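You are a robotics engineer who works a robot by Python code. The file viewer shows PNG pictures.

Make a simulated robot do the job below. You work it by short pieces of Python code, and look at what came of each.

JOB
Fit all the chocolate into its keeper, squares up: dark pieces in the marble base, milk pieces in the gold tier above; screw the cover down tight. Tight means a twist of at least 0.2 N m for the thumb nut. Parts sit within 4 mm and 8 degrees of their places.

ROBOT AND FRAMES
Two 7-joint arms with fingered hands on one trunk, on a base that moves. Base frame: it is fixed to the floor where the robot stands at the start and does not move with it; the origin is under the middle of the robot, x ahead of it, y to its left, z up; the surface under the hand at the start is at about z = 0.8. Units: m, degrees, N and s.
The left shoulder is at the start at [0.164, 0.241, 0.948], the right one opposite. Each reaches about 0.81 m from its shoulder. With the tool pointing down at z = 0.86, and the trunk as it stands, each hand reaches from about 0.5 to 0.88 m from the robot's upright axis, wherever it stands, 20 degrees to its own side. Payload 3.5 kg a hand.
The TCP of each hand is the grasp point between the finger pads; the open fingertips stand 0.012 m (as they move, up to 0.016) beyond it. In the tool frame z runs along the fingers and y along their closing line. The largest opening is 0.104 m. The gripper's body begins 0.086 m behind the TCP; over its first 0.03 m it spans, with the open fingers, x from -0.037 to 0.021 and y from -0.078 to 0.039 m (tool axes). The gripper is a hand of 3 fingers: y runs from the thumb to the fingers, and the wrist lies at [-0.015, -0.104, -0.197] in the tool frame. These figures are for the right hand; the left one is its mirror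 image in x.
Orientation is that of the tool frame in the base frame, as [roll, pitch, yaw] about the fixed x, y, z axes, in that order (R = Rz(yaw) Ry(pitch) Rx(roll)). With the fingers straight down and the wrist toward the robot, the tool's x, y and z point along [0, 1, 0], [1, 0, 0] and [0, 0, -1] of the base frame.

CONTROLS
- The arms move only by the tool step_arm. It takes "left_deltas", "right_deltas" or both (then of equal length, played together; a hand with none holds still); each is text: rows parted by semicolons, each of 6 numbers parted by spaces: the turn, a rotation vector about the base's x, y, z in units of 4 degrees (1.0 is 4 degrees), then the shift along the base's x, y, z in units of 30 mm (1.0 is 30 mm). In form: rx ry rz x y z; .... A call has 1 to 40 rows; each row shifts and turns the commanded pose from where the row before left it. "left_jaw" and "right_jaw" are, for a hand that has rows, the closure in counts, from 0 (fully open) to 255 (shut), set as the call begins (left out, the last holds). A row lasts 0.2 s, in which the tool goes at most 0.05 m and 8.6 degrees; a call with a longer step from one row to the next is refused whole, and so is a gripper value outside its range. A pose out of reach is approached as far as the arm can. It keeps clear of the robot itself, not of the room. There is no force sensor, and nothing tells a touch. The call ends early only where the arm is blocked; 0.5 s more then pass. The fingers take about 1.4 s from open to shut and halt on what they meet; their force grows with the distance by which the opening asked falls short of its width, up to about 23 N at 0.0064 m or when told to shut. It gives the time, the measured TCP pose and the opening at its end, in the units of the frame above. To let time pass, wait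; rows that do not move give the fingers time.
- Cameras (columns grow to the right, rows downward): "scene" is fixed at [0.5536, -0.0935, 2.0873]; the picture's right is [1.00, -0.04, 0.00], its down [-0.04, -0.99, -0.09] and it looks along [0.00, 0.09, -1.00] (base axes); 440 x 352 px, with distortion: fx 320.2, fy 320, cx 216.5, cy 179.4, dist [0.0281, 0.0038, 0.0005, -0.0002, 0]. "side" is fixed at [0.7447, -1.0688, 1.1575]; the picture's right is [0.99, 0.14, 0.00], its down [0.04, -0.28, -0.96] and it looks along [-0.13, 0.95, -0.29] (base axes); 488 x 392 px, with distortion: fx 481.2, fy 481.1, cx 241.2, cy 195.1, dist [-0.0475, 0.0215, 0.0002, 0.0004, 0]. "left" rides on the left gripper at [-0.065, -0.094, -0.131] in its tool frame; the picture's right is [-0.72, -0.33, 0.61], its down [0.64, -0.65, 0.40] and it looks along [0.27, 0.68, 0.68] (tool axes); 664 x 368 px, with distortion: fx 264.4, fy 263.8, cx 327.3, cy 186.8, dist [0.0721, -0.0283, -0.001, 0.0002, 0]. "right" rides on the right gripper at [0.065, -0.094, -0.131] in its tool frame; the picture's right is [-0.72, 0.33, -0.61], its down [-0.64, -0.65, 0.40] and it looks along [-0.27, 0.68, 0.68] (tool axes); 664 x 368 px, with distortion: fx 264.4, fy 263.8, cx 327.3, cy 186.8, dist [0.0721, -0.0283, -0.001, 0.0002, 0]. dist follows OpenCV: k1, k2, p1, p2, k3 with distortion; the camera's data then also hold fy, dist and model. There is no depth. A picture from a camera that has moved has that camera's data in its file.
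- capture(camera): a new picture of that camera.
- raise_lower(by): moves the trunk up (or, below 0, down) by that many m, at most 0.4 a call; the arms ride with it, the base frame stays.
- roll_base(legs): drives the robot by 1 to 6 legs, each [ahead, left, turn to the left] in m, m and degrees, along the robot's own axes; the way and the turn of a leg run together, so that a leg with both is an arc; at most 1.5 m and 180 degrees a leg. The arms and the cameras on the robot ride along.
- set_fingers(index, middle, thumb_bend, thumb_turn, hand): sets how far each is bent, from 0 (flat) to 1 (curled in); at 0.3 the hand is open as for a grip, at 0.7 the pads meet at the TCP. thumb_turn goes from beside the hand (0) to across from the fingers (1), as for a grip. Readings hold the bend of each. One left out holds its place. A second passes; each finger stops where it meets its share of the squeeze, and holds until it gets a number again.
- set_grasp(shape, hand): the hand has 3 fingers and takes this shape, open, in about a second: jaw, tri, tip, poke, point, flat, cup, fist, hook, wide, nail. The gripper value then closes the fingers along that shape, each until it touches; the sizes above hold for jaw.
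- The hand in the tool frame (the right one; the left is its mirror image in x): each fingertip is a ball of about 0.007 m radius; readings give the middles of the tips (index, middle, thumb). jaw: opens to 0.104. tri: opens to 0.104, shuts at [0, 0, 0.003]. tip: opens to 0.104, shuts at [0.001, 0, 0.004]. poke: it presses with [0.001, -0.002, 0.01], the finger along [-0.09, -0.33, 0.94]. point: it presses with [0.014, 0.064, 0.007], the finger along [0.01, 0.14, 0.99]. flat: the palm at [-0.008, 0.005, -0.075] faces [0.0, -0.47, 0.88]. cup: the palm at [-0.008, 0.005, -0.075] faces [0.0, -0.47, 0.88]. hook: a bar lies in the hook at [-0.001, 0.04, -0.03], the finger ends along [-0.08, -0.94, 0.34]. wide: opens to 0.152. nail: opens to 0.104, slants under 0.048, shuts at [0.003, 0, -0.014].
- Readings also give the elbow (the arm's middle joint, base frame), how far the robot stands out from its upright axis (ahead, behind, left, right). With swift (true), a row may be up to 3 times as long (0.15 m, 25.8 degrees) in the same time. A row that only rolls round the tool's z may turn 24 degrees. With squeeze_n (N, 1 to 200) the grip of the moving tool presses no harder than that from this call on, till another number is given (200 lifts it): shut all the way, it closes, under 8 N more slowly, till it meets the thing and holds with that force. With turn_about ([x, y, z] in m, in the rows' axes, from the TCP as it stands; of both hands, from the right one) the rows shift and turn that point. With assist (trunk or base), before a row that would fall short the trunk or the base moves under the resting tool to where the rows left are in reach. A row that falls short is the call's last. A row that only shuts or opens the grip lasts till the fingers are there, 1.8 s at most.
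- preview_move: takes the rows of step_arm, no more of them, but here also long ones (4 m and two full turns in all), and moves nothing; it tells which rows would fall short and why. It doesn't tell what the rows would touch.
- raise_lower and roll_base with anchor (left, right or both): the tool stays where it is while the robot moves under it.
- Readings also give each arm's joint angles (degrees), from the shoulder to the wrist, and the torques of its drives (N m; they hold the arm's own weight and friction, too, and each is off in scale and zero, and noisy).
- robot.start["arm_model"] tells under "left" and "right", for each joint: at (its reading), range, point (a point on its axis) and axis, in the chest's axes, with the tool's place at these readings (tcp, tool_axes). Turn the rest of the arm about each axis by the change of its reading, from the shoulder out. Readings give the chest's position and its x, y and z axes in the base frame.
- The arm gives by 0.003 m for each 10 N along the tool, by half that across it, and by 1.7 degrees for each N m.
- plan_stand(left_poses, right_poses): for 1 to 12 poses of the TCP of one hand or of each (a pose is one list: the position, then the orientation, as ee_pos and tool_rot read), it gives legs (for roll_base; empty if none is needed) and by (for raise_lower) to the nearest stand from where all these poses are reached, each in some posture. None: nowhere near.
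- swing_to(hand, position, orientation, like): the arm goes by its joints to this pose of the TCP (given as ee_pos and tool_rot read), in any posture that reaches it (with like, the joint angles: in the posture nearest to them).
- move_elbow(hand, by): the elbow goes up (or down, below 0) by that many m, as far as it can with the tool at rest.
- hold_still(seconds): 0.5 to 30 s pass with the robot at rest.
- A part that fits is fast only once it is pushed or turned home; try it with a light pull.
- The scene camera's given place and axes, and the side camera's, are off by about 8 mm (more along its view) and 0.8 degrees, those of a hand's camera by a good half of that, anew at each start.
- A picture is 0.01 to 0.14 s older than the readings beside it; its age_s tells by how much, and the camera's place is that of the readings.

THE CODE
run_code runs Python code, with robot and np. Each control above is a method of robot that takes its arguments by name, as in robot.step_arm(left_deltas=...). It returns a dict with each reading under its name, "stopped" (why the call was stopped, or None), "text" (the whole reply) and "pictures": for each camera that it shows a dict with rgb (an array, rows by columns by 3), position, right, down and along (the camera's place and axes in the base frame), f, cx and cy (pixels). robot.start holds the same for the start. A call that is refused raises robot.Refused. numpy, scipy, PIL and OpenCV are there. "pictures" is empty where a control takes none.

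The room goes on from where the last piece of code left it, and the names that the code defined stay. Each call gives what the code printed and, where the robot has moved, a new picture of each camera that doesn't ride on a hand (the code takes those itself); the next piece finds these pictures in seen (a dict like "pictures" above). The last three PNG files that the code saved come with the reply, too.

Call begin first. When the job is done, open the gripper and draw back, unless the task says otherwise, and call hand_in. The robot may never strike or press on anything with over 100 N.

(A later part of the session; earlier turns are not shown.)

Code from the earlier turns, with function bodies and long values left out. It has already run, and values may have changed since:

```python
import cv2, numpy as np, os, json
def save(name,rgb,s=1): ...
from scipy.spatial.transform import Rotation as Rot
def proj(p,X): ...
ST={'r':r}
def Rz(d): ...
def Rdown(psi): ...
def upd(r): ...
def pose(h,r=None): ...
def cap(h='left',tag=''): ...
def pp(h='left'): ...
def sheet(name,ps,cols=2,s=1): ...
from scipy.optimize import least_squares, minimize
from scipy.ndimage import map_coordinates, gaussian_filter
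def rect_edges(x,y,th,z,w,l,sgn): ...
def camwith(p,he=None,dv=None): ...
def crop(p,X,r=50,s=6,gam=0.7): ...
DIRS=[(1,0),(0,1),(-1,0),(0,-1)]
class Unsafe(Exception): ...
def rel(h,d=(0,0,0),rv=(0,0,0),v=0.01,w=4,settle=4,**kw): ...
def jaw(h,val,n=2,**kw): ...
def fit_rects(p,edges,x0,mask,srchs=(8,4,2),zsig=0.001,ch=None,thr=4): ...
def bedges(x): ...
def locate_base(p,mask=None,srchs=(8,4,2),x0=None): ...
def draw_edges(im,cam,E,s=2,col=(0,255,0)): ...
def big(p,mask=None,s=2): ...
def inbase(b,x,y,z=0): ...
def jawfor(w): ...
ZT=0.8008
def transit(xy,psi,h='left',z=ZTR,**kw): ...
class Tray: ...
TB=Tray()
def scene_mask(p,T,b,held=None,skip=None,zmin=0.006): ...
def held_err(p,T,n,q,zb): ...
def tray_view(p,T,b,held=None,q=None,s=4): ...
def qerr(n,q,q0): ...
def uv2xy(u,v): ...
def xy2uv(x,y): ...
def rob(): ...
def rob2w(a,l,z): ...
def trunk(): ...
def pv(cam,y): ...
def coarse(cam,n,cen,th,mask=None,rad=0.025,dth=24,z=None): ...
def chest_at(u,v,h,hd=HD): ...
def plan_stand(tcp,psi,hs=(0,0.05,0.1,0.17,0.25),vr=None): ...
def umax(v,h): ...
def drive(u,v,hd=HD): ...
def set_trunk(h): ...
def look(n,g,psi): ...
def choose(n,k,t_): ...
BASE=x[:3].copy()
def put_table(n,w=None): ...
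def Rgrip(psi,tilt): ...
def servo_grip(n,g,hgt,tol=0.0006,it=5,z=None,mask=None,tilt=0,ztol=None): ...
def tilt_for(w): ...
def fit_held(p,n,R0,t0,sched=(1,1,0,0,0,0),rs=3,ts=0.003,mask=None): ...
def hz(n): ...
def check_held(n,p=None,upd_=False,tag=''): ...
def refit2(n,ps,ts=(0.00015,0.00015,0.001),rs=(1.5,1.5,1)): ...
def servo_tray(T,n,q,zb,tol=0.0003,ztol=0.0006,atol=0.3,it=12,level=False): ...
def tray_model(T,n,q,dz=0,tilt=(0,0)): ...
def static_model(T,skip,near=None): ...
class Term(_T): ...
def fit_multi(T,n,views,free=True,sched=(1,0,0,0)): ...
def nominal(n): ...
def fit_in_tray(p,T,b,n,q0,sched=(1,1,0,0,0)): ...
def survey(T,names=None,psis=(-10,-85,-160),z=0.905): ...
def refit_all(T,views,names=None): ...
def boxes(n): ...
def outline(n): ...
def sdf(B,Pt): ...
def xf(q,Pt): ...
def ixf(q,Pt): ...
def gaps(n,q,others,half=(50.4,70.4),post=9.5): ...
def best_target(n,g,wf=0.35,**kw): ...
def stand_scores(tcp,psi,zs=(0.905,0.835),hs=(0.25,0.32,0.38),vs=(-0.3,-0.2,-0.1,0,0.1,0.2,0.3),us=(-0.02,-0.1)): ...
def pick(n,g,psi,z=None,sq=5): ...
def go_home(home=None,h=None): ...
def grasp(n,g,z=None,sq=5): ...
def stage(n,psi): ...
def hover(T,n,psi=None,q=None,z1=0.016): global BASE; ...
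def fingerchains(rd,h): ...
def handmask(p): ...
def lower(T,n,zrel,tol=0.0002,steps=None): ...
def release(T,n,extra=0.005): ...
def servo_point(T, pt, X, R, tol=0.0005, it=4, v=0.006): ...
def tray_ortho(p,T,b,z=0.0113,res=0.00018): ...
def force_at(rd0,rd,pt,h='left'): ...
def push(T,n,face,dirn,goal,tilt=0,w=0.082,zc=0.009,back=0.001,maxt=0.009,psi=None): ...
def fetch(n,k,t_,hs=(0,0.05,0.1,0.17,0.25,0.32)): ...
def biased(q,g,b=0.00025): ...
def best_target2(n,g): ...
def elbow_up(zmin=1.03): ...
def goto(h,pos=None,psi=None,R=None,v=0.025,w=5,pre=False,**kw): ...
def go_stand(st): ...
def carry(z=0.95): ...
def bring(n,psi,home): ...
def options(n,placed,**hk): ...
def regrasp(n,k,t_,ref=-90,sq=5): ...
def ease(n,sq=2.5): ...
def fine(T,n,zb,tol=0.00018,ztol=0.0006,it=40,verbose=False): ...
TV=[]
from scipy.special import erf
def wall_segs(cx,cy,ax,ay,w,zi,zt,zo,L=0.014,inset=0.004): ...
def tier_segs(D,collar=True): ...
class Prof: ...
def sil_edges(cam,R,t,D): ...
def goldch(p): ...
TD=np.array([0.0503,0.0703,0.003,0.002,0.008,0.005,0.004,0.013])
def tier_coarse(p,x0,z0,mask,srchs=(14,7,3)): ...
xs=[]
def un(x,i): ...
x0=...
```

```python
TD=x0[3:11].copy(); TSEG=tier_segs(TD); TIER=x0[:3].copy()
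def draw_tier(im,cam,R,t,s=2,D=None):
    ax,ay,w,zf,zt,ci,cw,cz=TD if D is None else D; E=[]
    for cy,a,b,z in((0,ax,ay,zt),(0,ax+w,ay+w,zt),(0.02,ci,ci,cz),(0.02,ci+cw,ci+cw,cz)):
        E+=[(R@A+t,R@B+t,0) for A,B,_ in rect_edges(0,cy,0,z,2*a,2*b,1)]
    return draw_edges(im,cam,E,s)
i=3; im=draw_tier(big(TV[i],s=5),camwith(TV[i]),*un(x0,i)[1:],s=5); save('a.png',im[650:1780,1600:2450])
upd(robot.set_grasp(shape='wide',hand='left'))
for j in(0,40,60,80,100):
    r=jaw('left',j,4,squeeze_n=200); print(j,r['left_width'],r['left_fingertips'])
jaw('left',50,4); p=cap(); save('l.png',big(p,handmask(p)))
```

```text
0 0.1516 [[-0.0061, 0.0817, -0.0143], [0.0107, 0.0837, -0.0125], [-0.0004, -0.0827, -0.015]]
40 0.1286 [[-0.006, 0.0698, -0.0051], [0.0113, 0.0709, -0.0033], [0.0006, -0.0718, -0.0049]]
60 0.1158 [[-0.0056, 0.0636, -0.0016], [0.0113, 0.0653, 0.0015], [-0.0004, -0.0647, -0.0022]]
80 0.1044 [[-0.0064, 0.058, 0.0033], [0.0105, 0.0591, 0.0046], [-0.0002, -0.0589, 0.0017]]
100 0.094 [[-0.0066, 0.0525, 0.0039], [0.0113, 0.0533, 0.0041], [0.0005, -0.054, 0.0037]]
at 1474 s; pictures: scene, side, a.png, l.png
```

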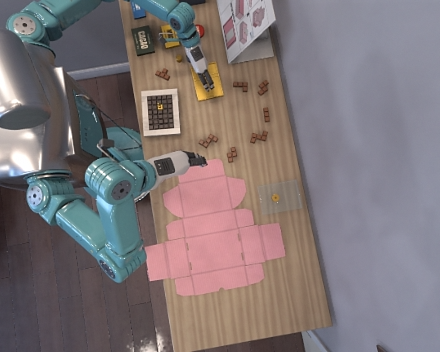

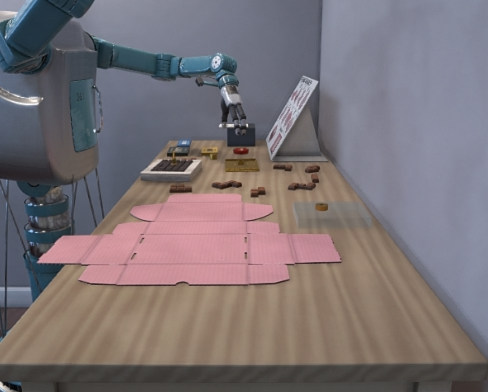

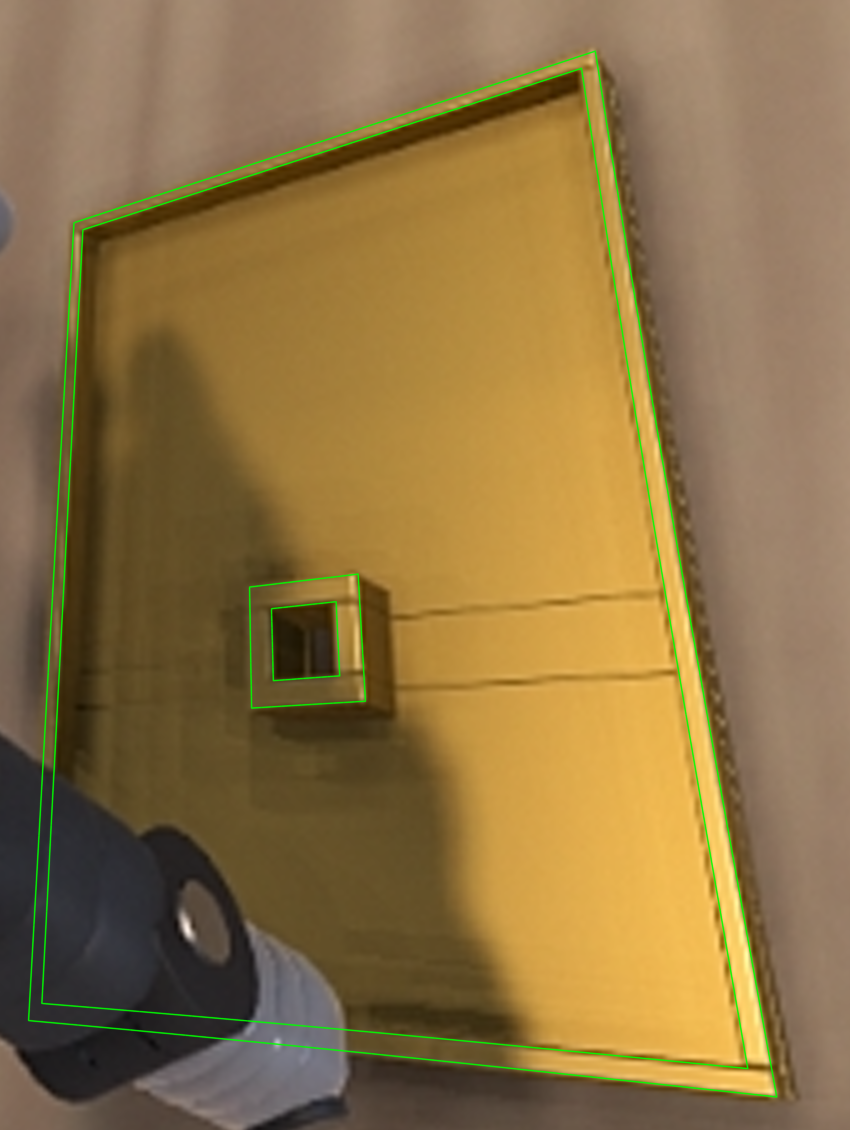

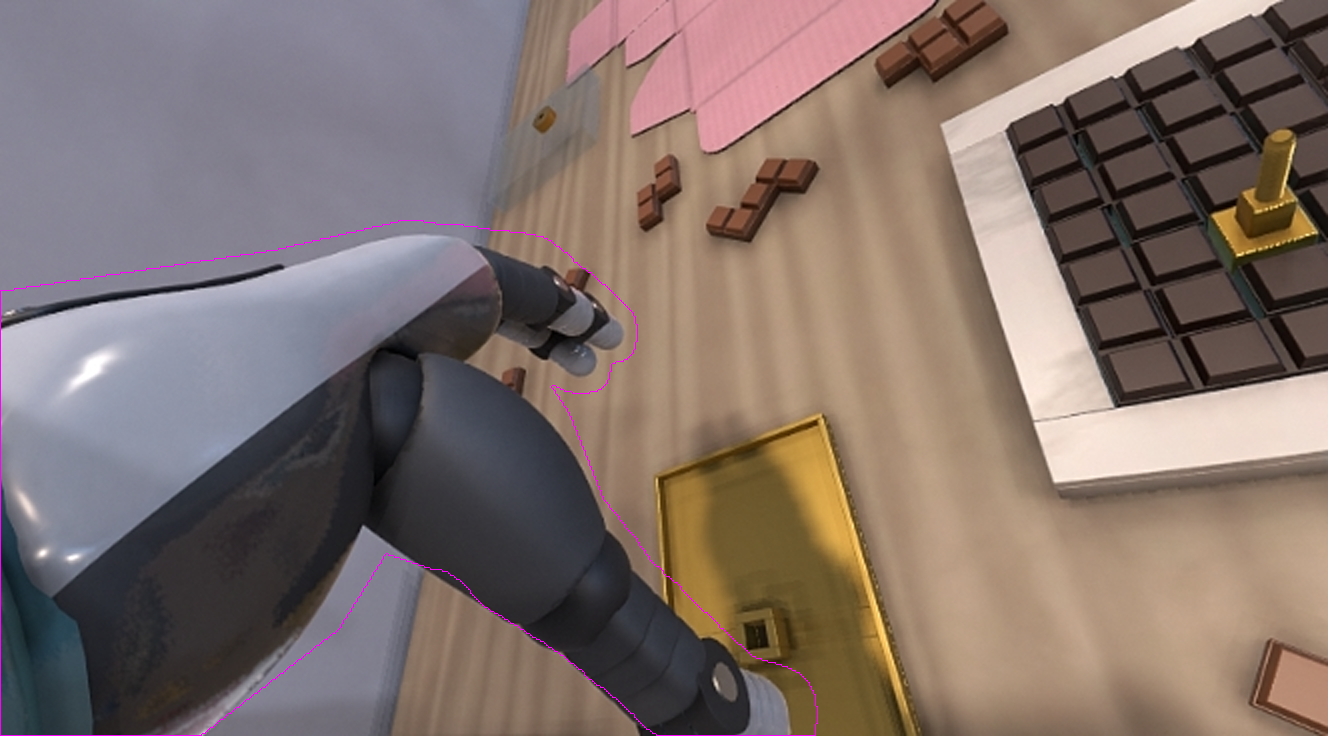

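```python
def fit_tier(p,R0,t0,mask,prior=(0.003,0.003,0.0006,0.02,0.02,3),sigs=((1.3,6),(0.8,4),(0.62,4)),segs=None):
    cam=camwith(p); segs=segs or TSEG; x=np.zeros(6)
    P_=lambda x:(Rot.from_rotvec(np.radians(x[3:])).as_matrix()@R0,t0+x[:3]*1e-3)
    pr=np.array(prior)*[1e3,1e3,1e3,1,1,1]
    for sig,pad in sigs:
        PR=Prof(cam,segs,*P_(x),mask,pad,sig)
        s=least_squares(lambda x:np.r_[PR.res(segs,*P_(x))/8,np.repeat(x/pr,10)],x,loss='soft_l1',max_nfev=8); x=s.x
    return P_(x)+(x,len(PR.it),float(np.sqrt(np.mean(PR.res(segs,*P_(x))**2))))
def yaw_of(R): return np.degrees(np.arctan2(R[1,0]-R[0,1],R[0,0]+R[1,1]))
carry(); set_trunk(0.27); drive(-0.055,0.17)
transit(TIER,TIER[2],left_jaw=50); goto('left',(TIER[0],TIER[1],0.845),TIER[2],v=0.015); pp()
def servo_tier(hgt,it=4,tol=0.0006):
    for k in range(it):
        p=cap(); cm=camwith(p); R,t,x,ns,e=fit_tier(p,Rz(TIER[2]),np.array([TIER[0],TIER[1],ZT]),handmask(p))
        d=t+R@[0,0.0,hgt]-cm['TP']; rv=np.degrees(Rot.from_matrix(Rdown(yaw_of(R))@cm['TR'].T).as_rotvec()); print(x.round(2),ns,round(e,1),(d*1000).round(1),rv.round(1))
        if np.abs(d).max()<tol or k==it-1: break
        rel('left',d,rv,v=0.006)
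    return p,R,t
servo_tier(0.025,it=2); p,R,t=servo_tier(0.0125); save('l.png',draw_tier(big(p,handmask(p)),camwith(p),R,t))
```

```text
trunk 0.27 left z 0.9984 elbow [0.1713, 0.6678, 1.1188]
stand [-0.0538  0.1742] 8.0
1483.4 [0.5262, 0.4399, 0.844] [180.0, 0.1, 100.8] [57.1, 24.5, -56.3, 70.8, 27.3, -62.2, 44.3] 0.122
[-0.66  0.73  0.99  0.   -0.   -0.15] 26 6.2 [ -0.3   0.7 -18. ] [ 0.   0.1 -0.4]
[ 0.04  0.85  1.02 -0.   -0.01 -0.28] 24 6.6 [-0.6  0.4  0.9] [-0.   0.1  0.1]
[ 0.04  0.85  1.02 -0.   -0.01 -0.27] 24 6.5 [ -0.5   0.4 -11.6] [-0.   0.1  0.1]
[-0.41 -1.23  0.48  0.    0.    0.09] 24 10.5 [-0.3 -2.7 -0.3] [ 0.1 -0.5  0.3]
[ 0.24  0.62  0.68  0.    0.   -0.09] 21 6.6 [-0.5  2.6 -0.5] [-0.  -0.1 -0.3]
[ 0.14  0.57  0.38 -0.   -0.   -0.16] 23 6.3 [ 0.4 -0.6 -0.6] [-0.  -0.   0.2]
at 1488 s; pictures: scene, side, l.png
```

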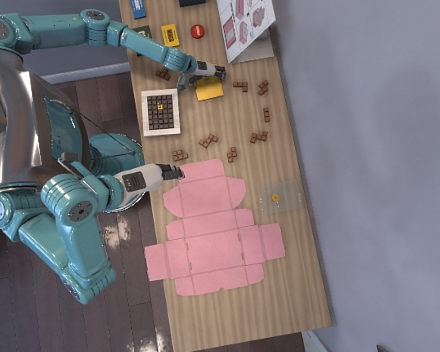

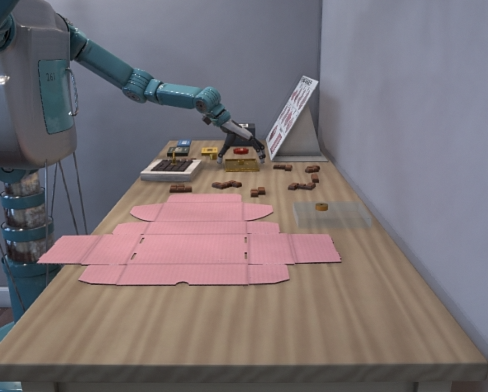

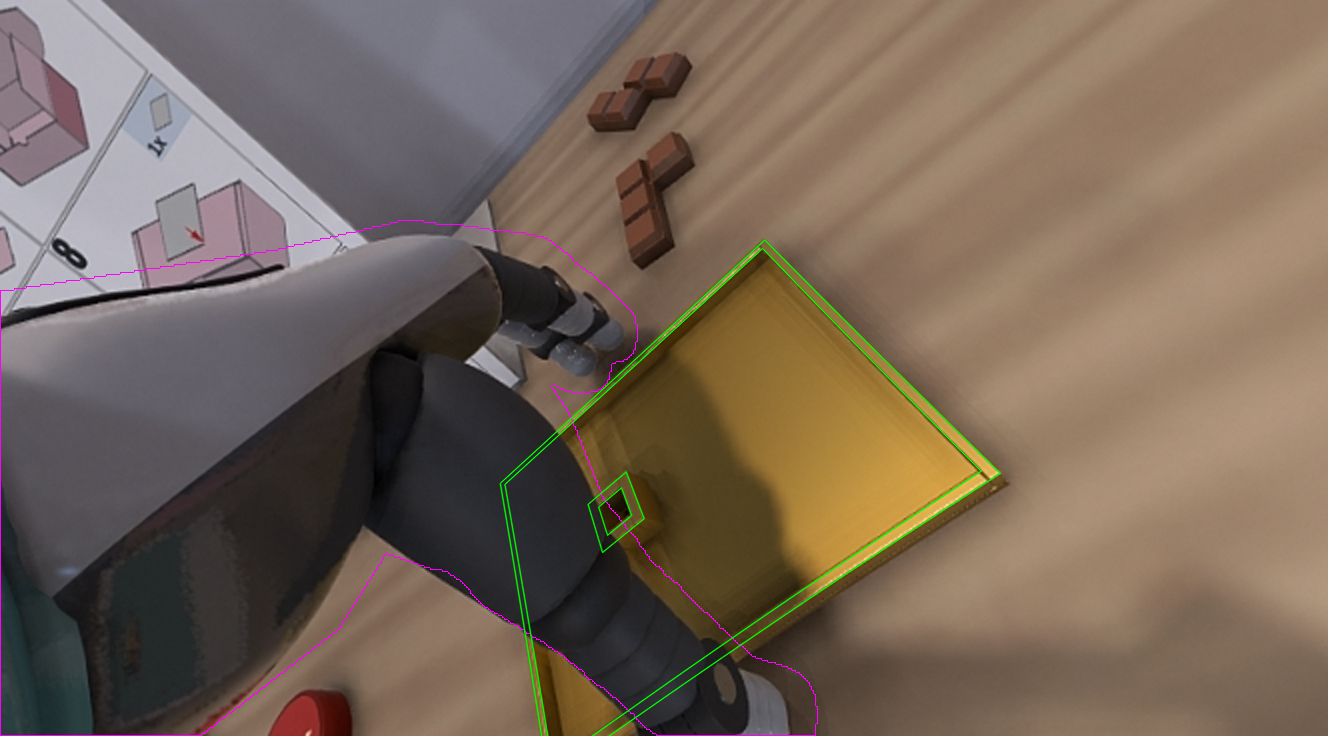

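```python
def fit_tier_ms(p,R0,t0,mask,prior=(0.003,0.003,0.0006,0.02,0.02,3),d=0.0014,segs=None):
    o=[fit_tier(p,R0,t0+R0@[a*d,b*d,0],mask,prior,segs=segs) for a,b in((0,0),(1,1),(1,-1),(-1,1),(-1,-1))]
    return min(o,key=lambda r:r[4])
jaw('left',255,10,squeeze_n=3); rel('left',(0,0,-0.003),v=0.001); r=jaw('left',255,6,squeeze_n=14); print(r['left_width'],r['left_fingertips'],r['left_ee_pos'])
p=cap(); cm=camwith(p); R,t,x,ns,e=fit_tier_ms(p,Rz(TIER[2]),np.array([TIER[0],TIER[1],ZT+0.0005]),handmask(p)); HT=(cm['TR'].T@R,cm['TR'].T@(t-cm['TP'])); print(HT[1]*1000,ns,e)
def held_tier(p=None,upd_=False,prior=(0.001,0.001,0.001,2,2,2)):
    global HT
    p=p or cap(); cm=camwith(p); R,t,x,ns,e=fit_tier(p,cm['TR']@HT[0],cm['TP']+cm['TR']@HT[1],handmask(p),prior); print('tier in hand',x.round(2),ns,round(e,1),'tilt',np.degrees(R[:2,2]).round(2),ST['r']['left_width'])
    if upd_: HT=(cm['TR'].T@R,cm['TR'].T@(t-cm['TP']))
    return p,R,t
rel('left',(0,0,0.006),v=0.002); held_tier(); upd(robot.hold_still(seconds=5)); rel('left',(0,0,0.012),v=0.003); p,R,t=held_tier(upd_=True)
save('l.png',draw_tier(big(p),camwith(p),R,t))
```

```text
0.0997 [[-0.0059, 0.0546, 0.0046], [0.0109, 0.0553, 0.0046], [-0.0003, -0.0594, 0.0009]] [0.5261, 0.4398, 0.8142]
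[ 0.0732  0.2982 13.9506] 20 7.809766466570649
tier in hand [-0.1  -0.34 -1.87 -0.47  2.95  0.57] 22 4.2 tilt [2.6  0.27] 0.0326
tier in hand [ 0.72 -0.27 -0.41  0.5  -0.48 -1.18] 23 2.5 tilt [-0.77 -0.63] 0.0
at 1505 s; pictures: scene, side, l.png
```

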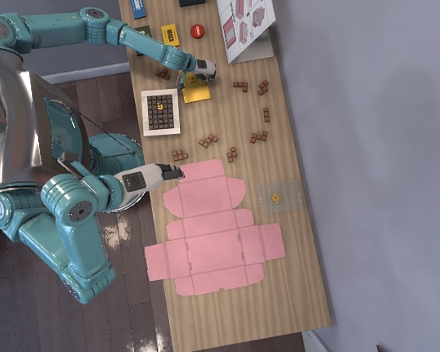

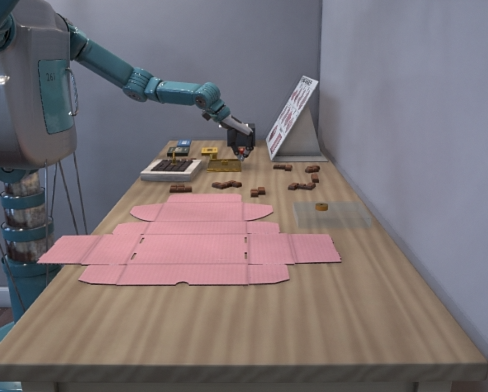

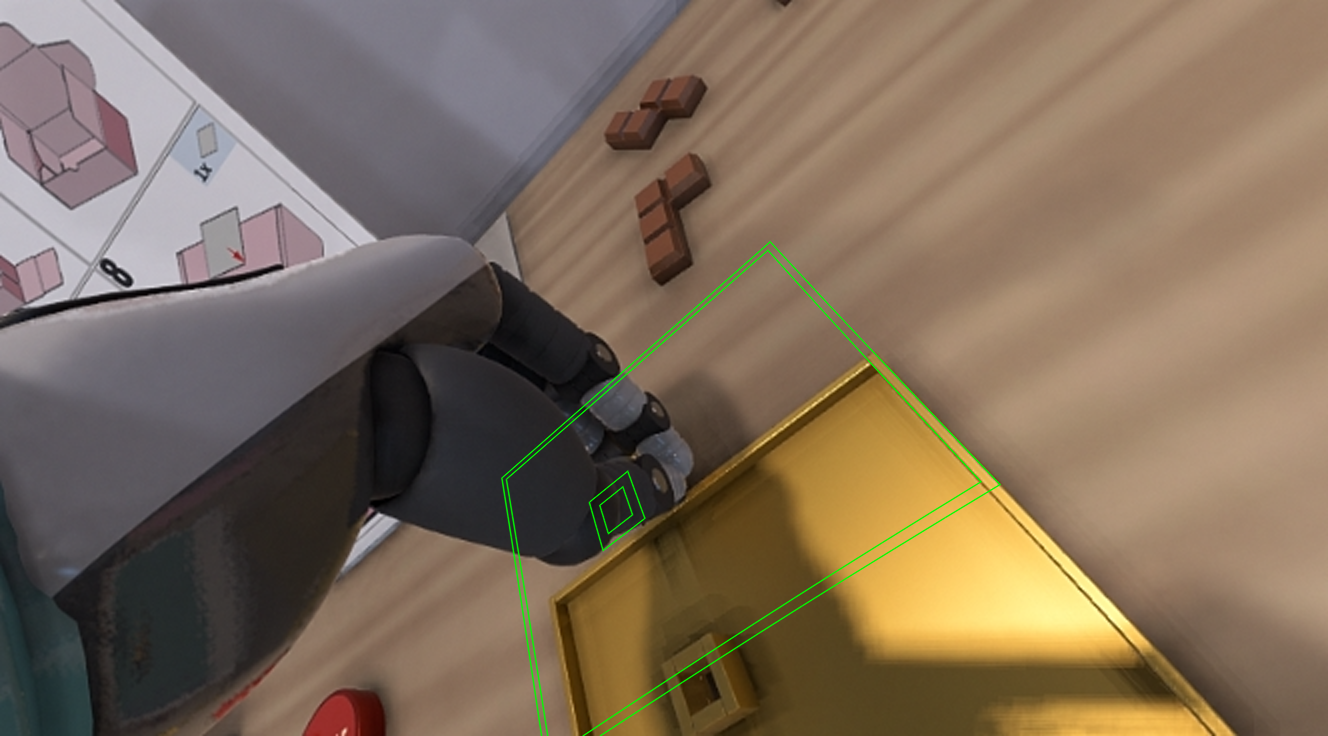

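```python
rel('left',(0,0,0.07),v=0.015); upd(robot.set_grasp(shape='tri',hand='left')); jaw('left',jawfor(0.04),3,squeeze_n=5)
transit((0.49,0.42),-78); pp(); p=cap(); m=handmask(p)
x,e,nn=tier_coarse(p,[0.476,0.43,10.5],ZT,m,srchs=(25,14,7,3)); print(x,e,nn)
R,t,xx,ns,e=fit_tier_ms(p,Rz(x[2]),np.array([x[0],x[1],ZT+0.0004]),m); print(t,yaw_of(R),ns,e); TIER=np.r_[t[:2],yaw_of(R)]
b=TB.see(p); print(b)
save('l.png',draw_edges(draw_tier(big(p),camwith(p),R,t),camwith(p),bedges(b)))
```

```text
1515.2 [0.4879, 0.4209, 0.9023] [179.8, 0.0, 12.0] [70.6, 21.9, -52.5, 44.8, 90.0, -79.1, -74.5] 0.0397
[0.4719 0.4322 8.8795 0.0038] 0.09384277290083078 [18, 23, 8, 54]
[0.473  0.4316 0.8012] 8.88344595752374 28 9.577690819318095
[0.3345 0.3124 2.1645 0.0002]
at 1515 s; pictures: scene, side, l.png
```

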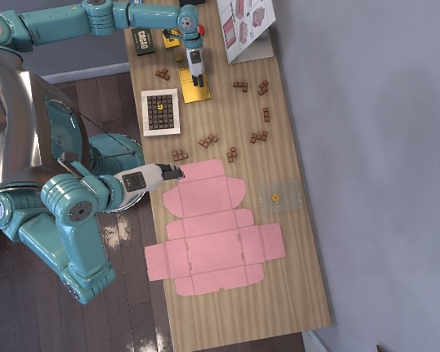

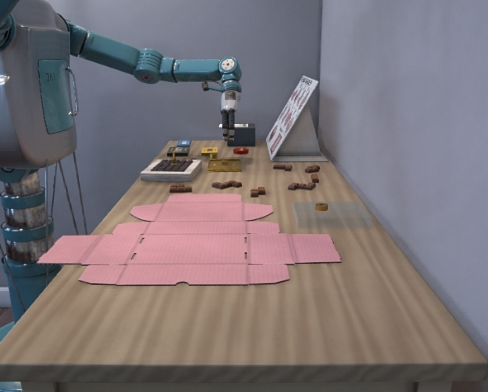

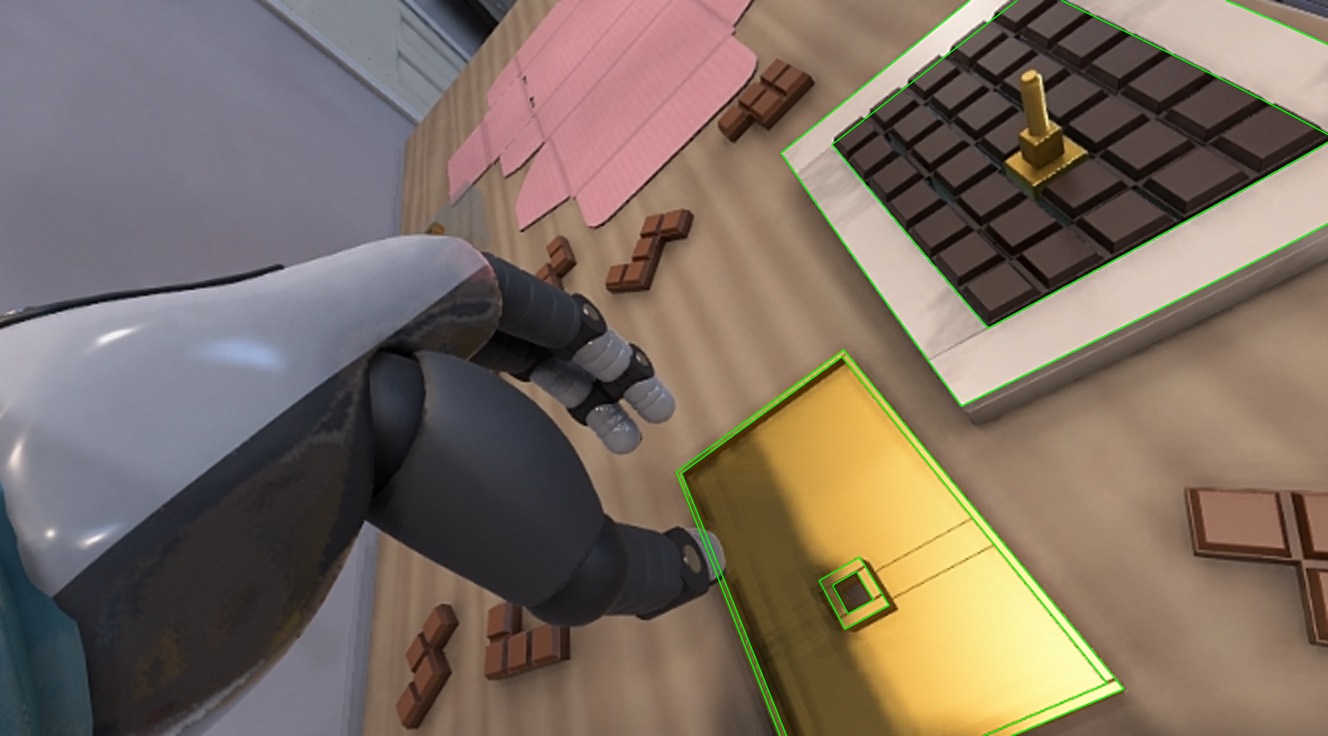

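```python
def servo_collar(hgt,it=4,tol=0.0005,k=-90):
    global TIER
    for i in range(it):
        p=cap(); cm=camwith(p); R,t,x,ns,e=fit_tier_ms(p,Rz(TIER[2]),np.array([TIER[0],TIER[1],ZT+0.0004]),handmask(p))
        d=t+R@[0,0.02,hgt]-cm['TP']; rv=np.degrees(Rot.from_matrix(Rdown(yaw_of(R)+k)@cm['TR'].T).as_rotvec()); print(x.round(2),ns,round(e,1),(d*1000).round(1),rv.round(1),cm['TP'][2].round(4))
        if np.abs(d).max()<tol or i==it-1: break
        rel('left',d*np.where(np.abs(d)>0.0015,1,0.7),rv,v=0.008)
    return p,R,t
c=inbase(TIER,0,0.02); goto('left',(c[0],c[1],0.85),TIER[2]-90,v=0.015,left_jaw=jawfor(0.032))
servo_collar(0.027,it=2); p,R,t=servo_collar(0.0137); rd0=ST['r']
jaw('left',255,8,squeeze_n=2); rel('left',(0,0,-0.002),v=0.001); print(force_at(rd0,ST['r'],np.zeros(3)).round(1),ST['r']['left_ee_pos'])
r=jaw('left',255,6,squeeze_n=12); print(r['left_width'],r['left_fingertips'])
p=cap(); cm=camwith(p); R,t,x,ns,e=fit_tier_ms(p,Rz(TIER[2]),np.array([TIER[0],TIER[1],ZT+0.0004]),handmask(p)); HT=(cm['TR'].T@R,cm['TR'].T@(t-cm['TP'])); print(HT[1]*1000,ns,e)
rel('left',(0,0,0.004),v=0.001); p,R,t=held_tier(); print(force_at(rd0,ST['r'],np.zeros(3)).round(1),ST['r']['left_fingertips'])
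save('l.png',draw_tier(big(p),camwith(p),R,t))
```

```text
[ 0.53  1.01  0.46  0.   -0.   -0.12] 24 7.7 [  1.7   3.  -23.3] [-0.   0.2  0. ] 0.8519
[-0.88  0.48  0.06  0.   -0.   -0.06] 25 6.7 [-3.1 -2.2  0.8] [-0.1 -0.3 -0. ] 0.8275
[-0.88  0.48  0.06  0.   -0.   -0.06] 25 6.8 [ -3.1  -2.2 -12.5] [-0.1 -0.3 -0. ] 0.8275
[ 1.24 -0.36 -0.48  0.   -0.   -0.12] 23 7.4 [ 1.9  0.4 -0.8] [-0.1  0.2 -0. ] 0.8152
[ 1.28 -0.02 -0.37  0.01 -0.   -0.19] 24 7.6 [-0.2 -0.6 -0.1] [-0.1  0.1 -0. ] 0.8147
[-0.38 -0.76  0.28  0.01 -0.   -0.16] 24 7.7 [-0.3 -0.5  0.1] [-0.1 -0.3 -0. ] 0.8151
[ 0.8  1.5 -6.2] [0.4703, 0.4495, 0.815]
0.0138 [[-0.0089, 0.0132, 0.004], [0.0089, 0.0138, 0.0042], [0.0, -0.0155, 0.0035]]
[-2.658  19.6168 13.8297] 23 7.6788557011352285
tier in hand [-0.23  0.17  0.14  0.25  0.25 -0.06] 23 7.6 tilt [ 0.39 -0.23] 0.0136
[0.6 1.  2.3] [[-0.0089, 0.0132, 0.004], [0.0089, 0.0138, 0.0042], [0.0, -0.0155, 0.0035]]
at 1530 s; pictures: scene, side, l.png
```

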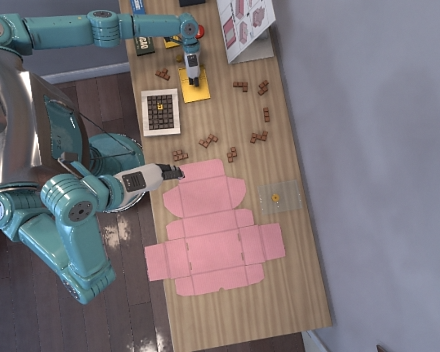

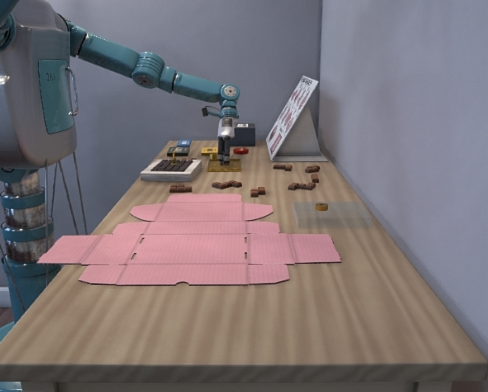

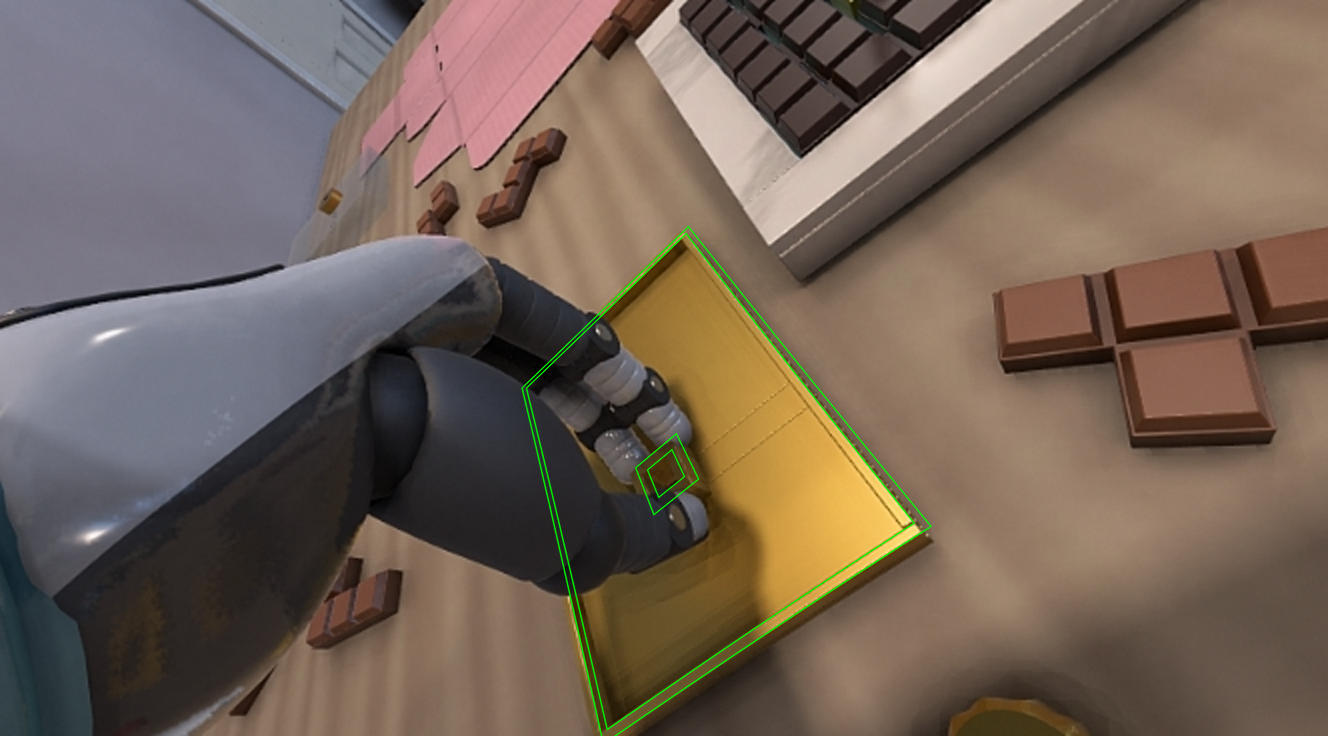

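```python
cm=camwith(p); m=handmask(p); ims=[]
for dx in(0,0.0012,0.0025):
    R1,t1,x,ns,e=fit_tier(p,R,t+R@[dx,0,0],m,(0.001,0.001,0.001,1,1,1),sigs=((0.62,4),(0.62,4))); print(dx,(cm['TR'].T@(t1-cm['TP'])*1000).round(2),ns,e,x.round(2))
im=draw_tier(big(p,s=4),cm,R1,t1,s=4); save('a.png',im[400:1472,1050:1950])
save('b.png',big(p,s=8)[1500:2300,2500:3800])
```

```text
0 [-2.87 19.4  13.67] 23 7.557074942224507 [-0.01  0.01  0.02  0.01  0.02 -0.  ]
0.0012 [-0.59 19.32 13.57] 23 8.385815845808889 [ 1.04  0.27  0.11  0.07  0.18 -0.03]
0.0025 [-0.57 19.34 13.6 ] 23 8.348150261038763 [-0.22  0.05  0.08  0.05  0.14 -0.02]
at 1530 s; pictures: a.png, b.png
```

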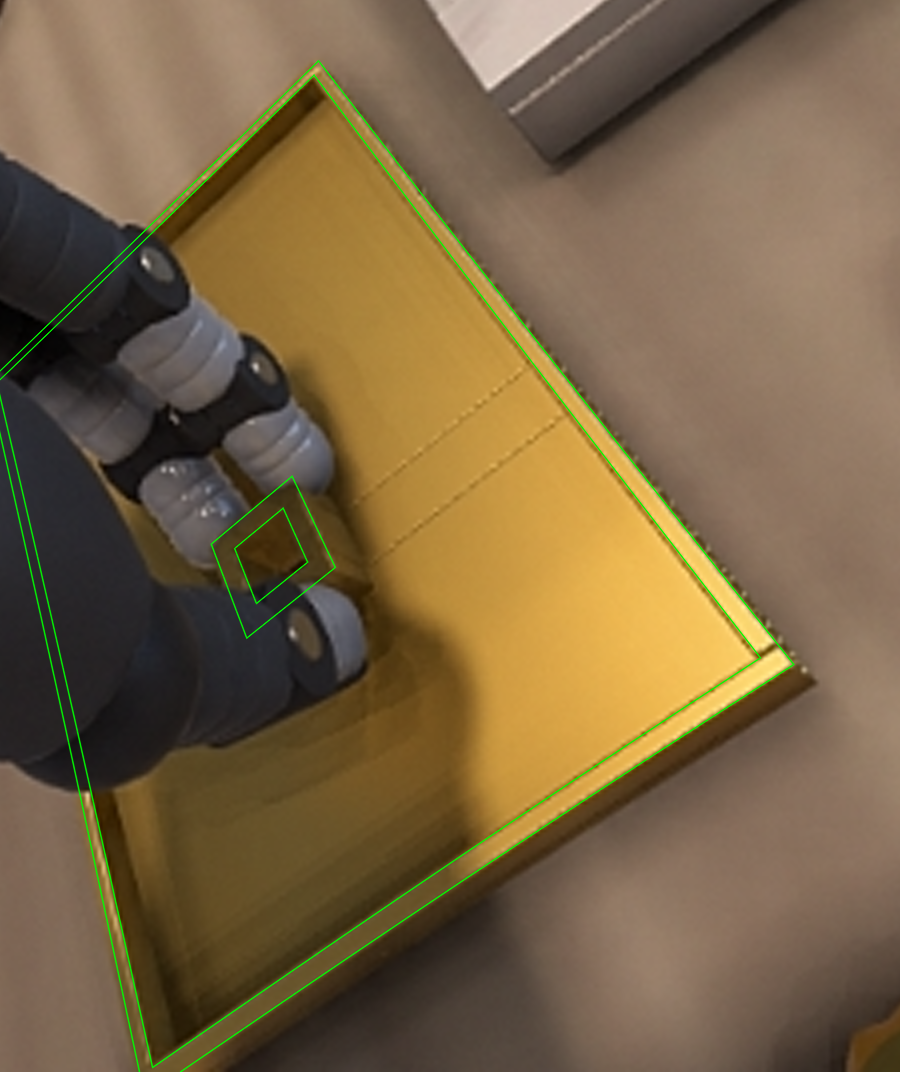

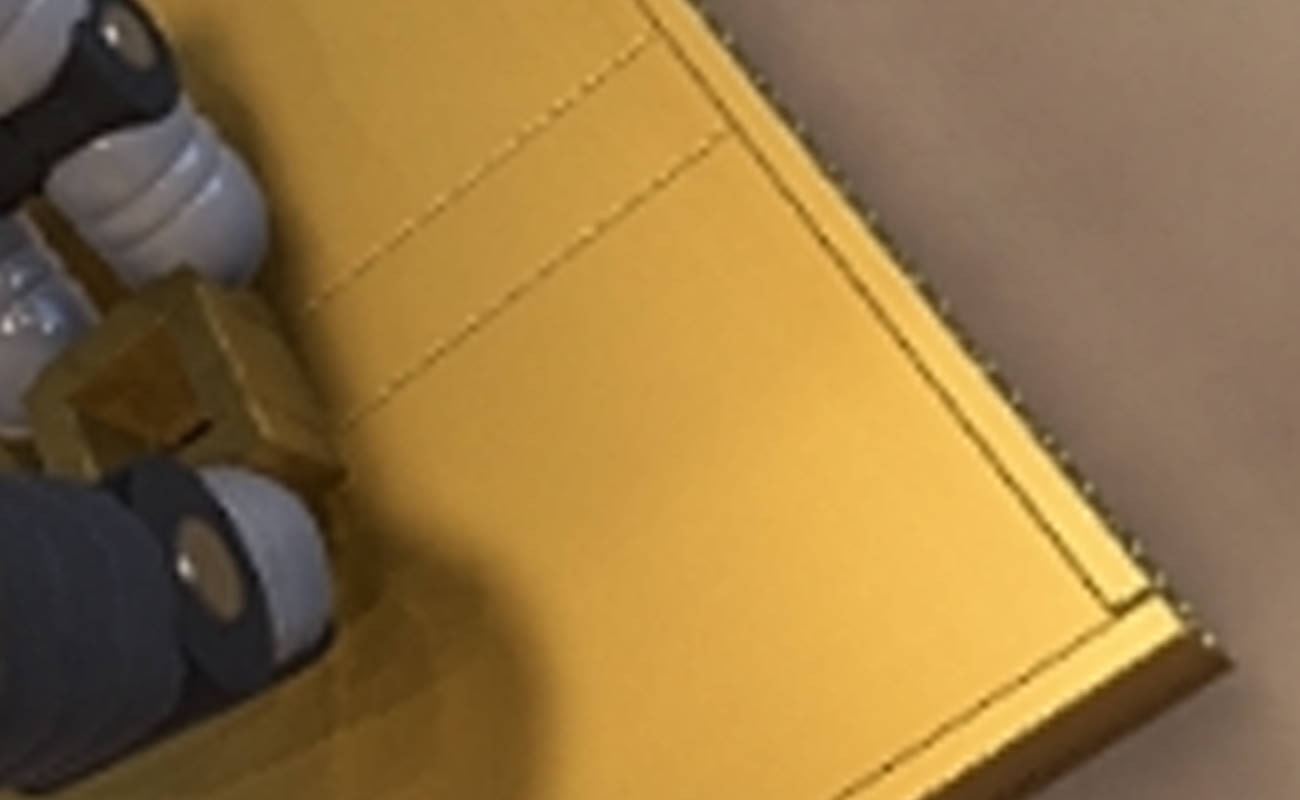

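```python
HT=(cm['TR'].T@R1,cm['TR'].T@(t1-cm['TP']))
rel('left',(0,0,0.03),v=0.006); held_tier(upd_=True); rel('left',(0,0,0.057),v=0.01)
tcp=inbase(BASE,0,0)-Rdown(BASE[2]-90)@HT[1]; goto('left',(tcp[0],tcp[1],0.905),BASE[2]-90,v=0.012,w=3); pp()
def tiermask(m,cam,R,t,dil=3):
    X=np.array([R@[a*0.0535,b*0.0735,z]+t for a in(-1,1) for b in(-1,1) for z in(0,0.009)]); o=np.zeros_like(m)
    E=np.vstack([X[i]+(X[j]-X[i])*np.linspace(0,1,9)[:,None] for i in range(8) for j in range(i)]); u=proj(cam,E); u=u[u.min(1)>-3000]
    cv2.fillConvexPoly(o,cv2.convexHull(np.round(u).astype(np.int32)),1); return m|cv2.dilate(o,np.ones((2*dil+1,2*dil+1),np.uint8))
def tier_err(zb,show=False):
    p,R,t=held_tier(prior=(0.0005,0.0005,0.0005,1,1,1)); cm=camwith(p); m=tiermask(scene_mask(p,TB,np.r_[BASE,0]),cm,R,t)
    b,e,nn=locate_base(p,m,srchs=(5,3,2)); hole=t+R@[0,0.02,0]
    d=inbase(b,0,0.02,0.832+b[3]+zb)-hole; rv=np.degrees(Rot.from_matrix(Rz(b[2])@R.T).as_rotvec()); print('  base',b.round(4),round(e,2),nn,'err',(d*1000).round(2),rv.round(2))
    if show: save('l.png',draw_edges(draw_tier(big(p),cm,R,t),cm,bedges(b),col=(255,0,0)))
    return d,rv,hole-cm['TP']
def tier_servo(zb,it=4,tol=0.0004):
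    for k in range(it):
        d,rv,arm=tier_err(zb,True)
        if(np.abs(d[:2]).max()<tol and abs(d[2])<0.001 and np.abs(rv).max()<0.6) or k==it-1: break
        rv=rv*0.7; rel('left',d*np.where(np.abs(d)>0.0015,1,0.6)-np.cross(np.radians(rv),arm),rv,v=0.004)
tier_servo(0.050,it=3,tol=0.0007)
```

```text
tier in hand [-0.08 -0.02 -0.88  1.16  0.44 -0.19] 23 8.1 tilt [ 0.94 -1.26] 0.0137
1537.6 [0.3336, 0.3305, 0.9054] [-179.9, 0.0, 2.0] [54.8, 38.6, -56.3, 101.2, 86.3, -73.7, -47.0] 0.0135
tier in hand [ 0.19  0.22 -0.08  0.6  -0.08 -0.22] 23 9.9 tilt [ 0.29 -2.24] 0.0135
  base [0.3352 0.3115 2.0632 0.0002] 0.09 [0, 0, 1, 0, 2, 1, 26, 58] err [ 1.15 -0.27 -9.5 ] [-2.24 -0.3   0.54]
tier in hand [ 0.17  0.38  0.21  0.22 -0.86 -0.36] 23 9.1 tilt [-0.97 -0.54] 0.014
  base [ 0.3343  0.3113  1.9429 -0.0003] 0.1 [0, 0, 2, 0, 3, 1, 28, 60] err [ 0.18 -0.6   0.37] [-0.54  0.97  0.2 ]
tier in hand [ 0.17  0.42  0.21  0.26 -0.78 -0.34] 23 10.9 tilt [ 0.23 -0.05] 0.014
  base [ 0.3354  0.3107  2.1465 -0.0001] 0.11 [0, 0, 0, 0, 3, 0, 26, 60] err [-0.33 -0.45  1.11] [-0.05 -0.23  0.18]
at 1540 s; pictures: scene, side, l.png
```

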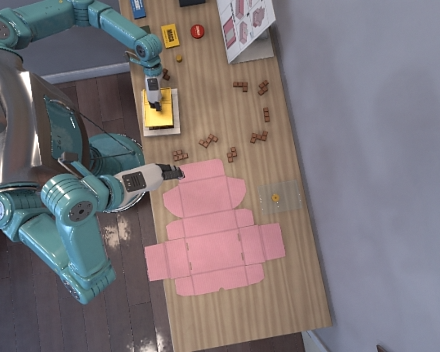

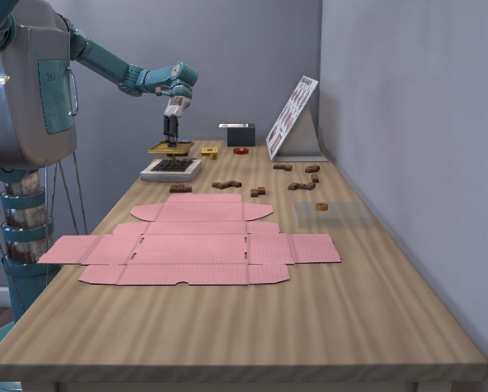

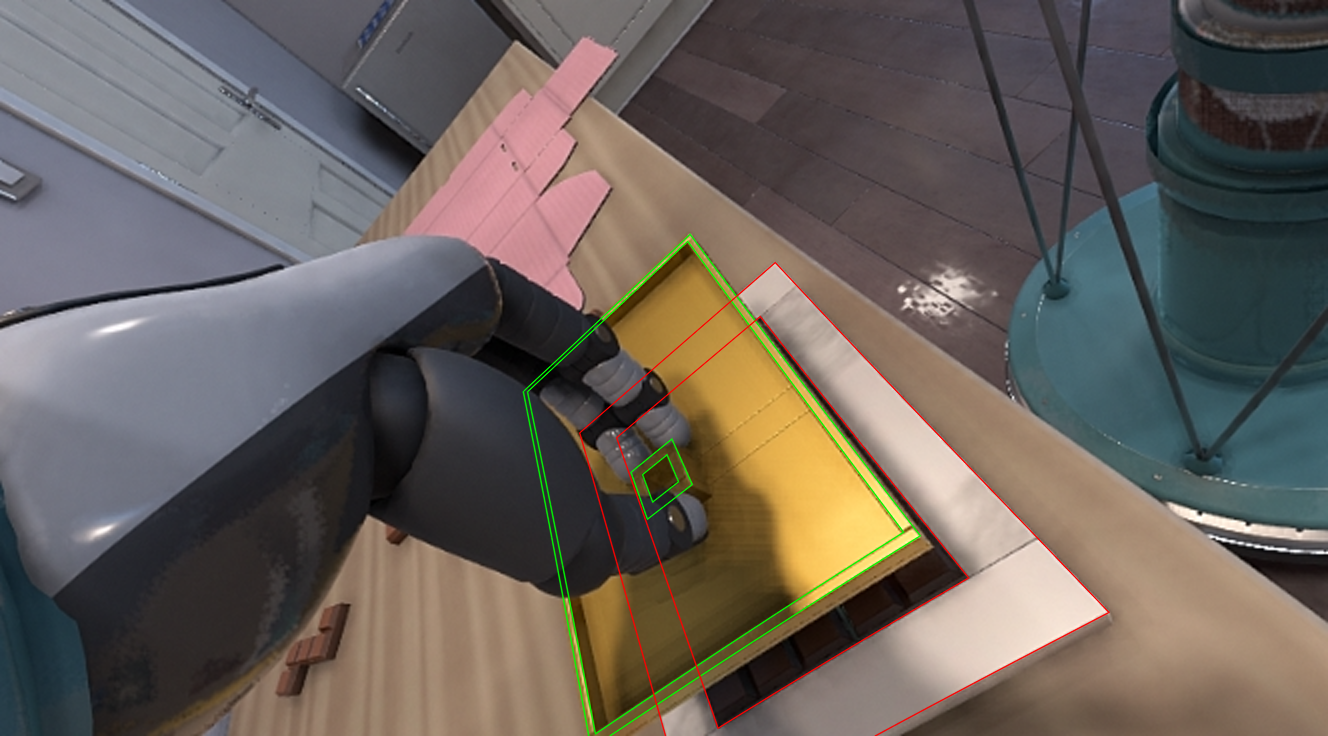

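```python
import inspect
tier_servo(0.046,it=4)
rdA=cap()['rd']
tier_servo(0.036,it=3)
p=cap(); print('F',force_at(rdA,p['rd'],np.zeros(3)).round(1), pose('left')[0])
```

```text
tier in hand [ 0.17  0.42  0.21  0.25 -0.81 -0.33] 23 11.0 tilt [ 0.21 -0.05] 0.014
  base [ 0.3354  0.3107  2.1453 -0.0001] 0.1 [0, 0, 0, 0, 3, 0, 26, 60] err [-0.33 -0.45 -2.89] [-0.05 -0.21  0.17]
tier in hand [ 0.22  0.27  0.08  0.16 -1.   -0.38] 23 11.0 tilt [-0.13  0.03] 0.014
  base [0.3349 0.3112 2.0434 0.0001] 0.09 [0, 0, 0, 0, 2, 0, 26, 60] err [ 0.56 -0.05 -0.32] [0.03 0.13 0.22]
tier in hand [ 0.24  0.3   0.09  0.16 -1.   -0.35] 23 11.1 tilt [-0.13  0.02] 0.014
  base [ 0.3351  0.3112  2.0477 -0.0001] 0.09 [0, 0, 1, 0, 2, 0, 24, 60] err [ 0.51 -0.15  0.24] [0.02 0.13 0.2 ]
tier in hand [ 0.75  0.16 -0.17 -0.27 -0.47  0.82] 22 11.0 tilt [0.45 0.36] 0.0137
  base [ 0.3348  0.3112  2.101  -0.0001] 0.07 [0, 0, 0, 0, 3, 0, 25, 60] err [ 0.33 -0.01  0.11] [ 0.35 -0.45 -1.47]
tier in hand [ 0.75  0.16 -0.17 -0.27 -0.46  0.81] 22 10.1 tilt [0.46 0.36] 0.0137
  base [ 0.3348  0.3112  2.1021 -0.    ] 0.07 [0, 0, 0, 0, 3, 0, 26, 60] err [ 0.33 -0.   -9.88] [ 0.35 -0.47 -1.47]
tier in hand [ 0.58  0.39  0.22  0.03 -1.32  1.02] 22 10.5 tilt [-0.59  0.  ] 0.0138
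  base [ 0.3343  0.3111  2.0644 -0.0002] 0.09 [0, 0, 0, 0, 3, 0, 27, 61] err [-0.07 -0.41 -0.47] [ 0.01  0.59 -0.52]
tier in hand [-0.18  0.27 -0.13  0.23  0.15 -1.91] 22 9.8 tilt [ 0.88 -0.22] 0.013
  base [ 0.3343  0.3111  2.0699 -0.0001] 0.09 [0, 0, 0, 0, 2, 0, 26, 61] err [-0.35 -0.31  0.36] [-0.21 -0.88  2.4 ]
F [-0.2 -0.2  0.1] [0.334  0.3323 0.8814]
at 1546 s; pictures: scene, side, l.png
```

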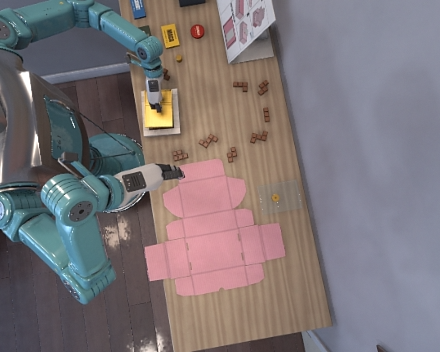

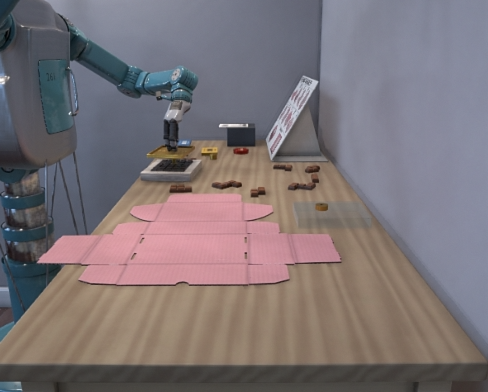

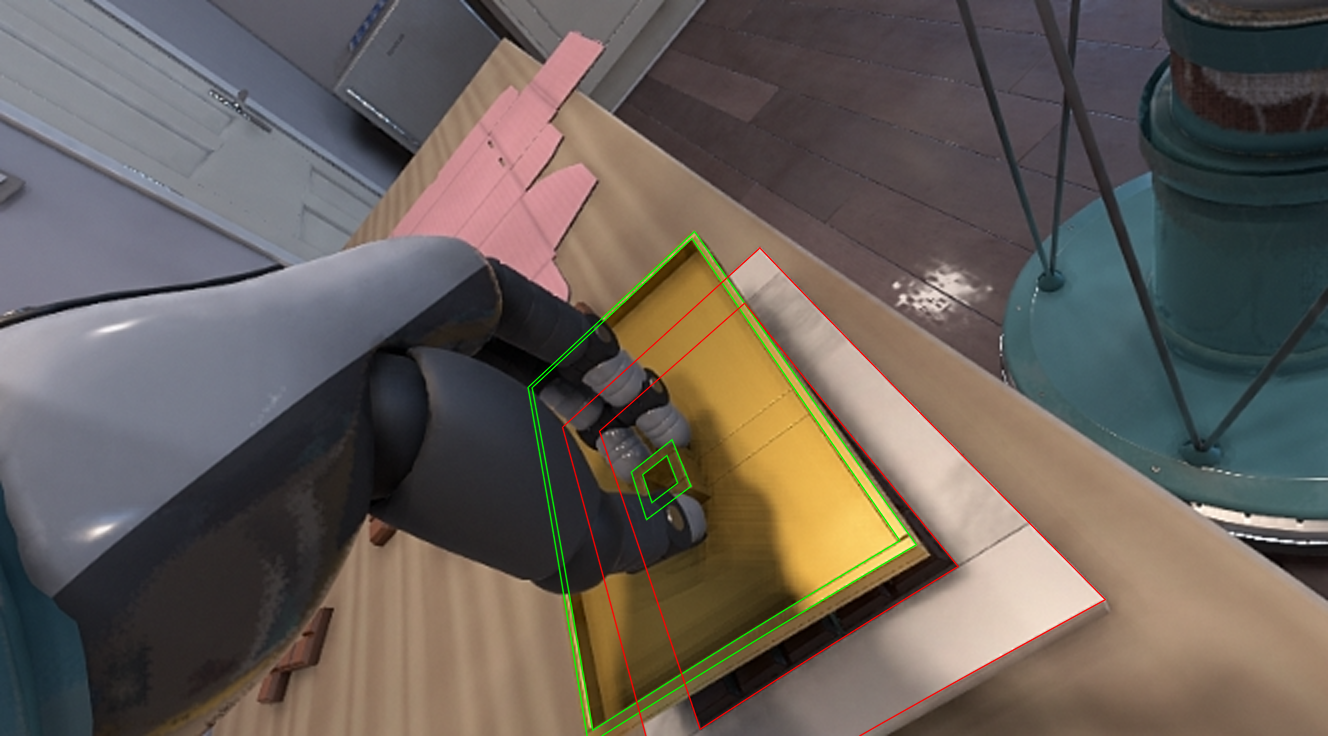

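```python
for k in range(3):
    robot.hold_still(seconds=0.5)
    d,rv,arm=tier_err(0.036)
p=cap(); print(p['rd']['left_fingertips'])
im=cv2.resize(p['rgb'][170:310,260:400],None,fx=6,fy=6,interpolation=cv2.INTER_CUBIC); save('a.png',(255*(im/255.)**0.7).astype(np.uint8))
s=robot.capture(camera='side')['pictures']['side']['rgb']; save('b.png',cv2.resize(s[110:200,120:230],None,fx=8,fy=8,interpolation=cv2.INTER_CUBIC))
```

```text
tier in hand [-0.16  0.19 -0.19  0.18  0.06 -1.93] 23 9.6 tilt [ 0.79 -0.18] 0.013
  base [ 0.3343  0.3111  2.0602 -0.0001] 0.08 [0, 0, 0, 0, 2, 0, 27, 61] err [-0.39 -0.21  0.44] [-0.16 -0.79  2.43]
tier in hand [ 0.03 -0.77 -1.75 -0.84 -0.39 -1.33] 23 10.9 tilt [0.34 0.86] 0.013
  base [ 0.3343  0.3111  2.0685 -0.0002] 0.09 [0, 0, 0, 0, 2, 0, 27, 61] err [-0.39  0.74  2.34] [ 0.87 -0.33  1.83]
tier in hand [ 0.01 -0.73 -1.71 -0.81 -0.39 -1.31] 23 10.3 tilt [0.34 0.83] 0.013
  base [ 0.3343  0.3111  2.0612 -0.0002] 0.08 [0, 0, 0, 0, 2, 0, 22, 61] err [-0.37  0.64  2.27] [ 0.83 -0.33  1.81]
[[-0.0088, 0.0125, 0.0035], [0.0091, 0.0146, 0.004], [0.0018, -0.0169, 0.0031]]
at 1548 s; pictures: scene, side, a.png, b.png
```

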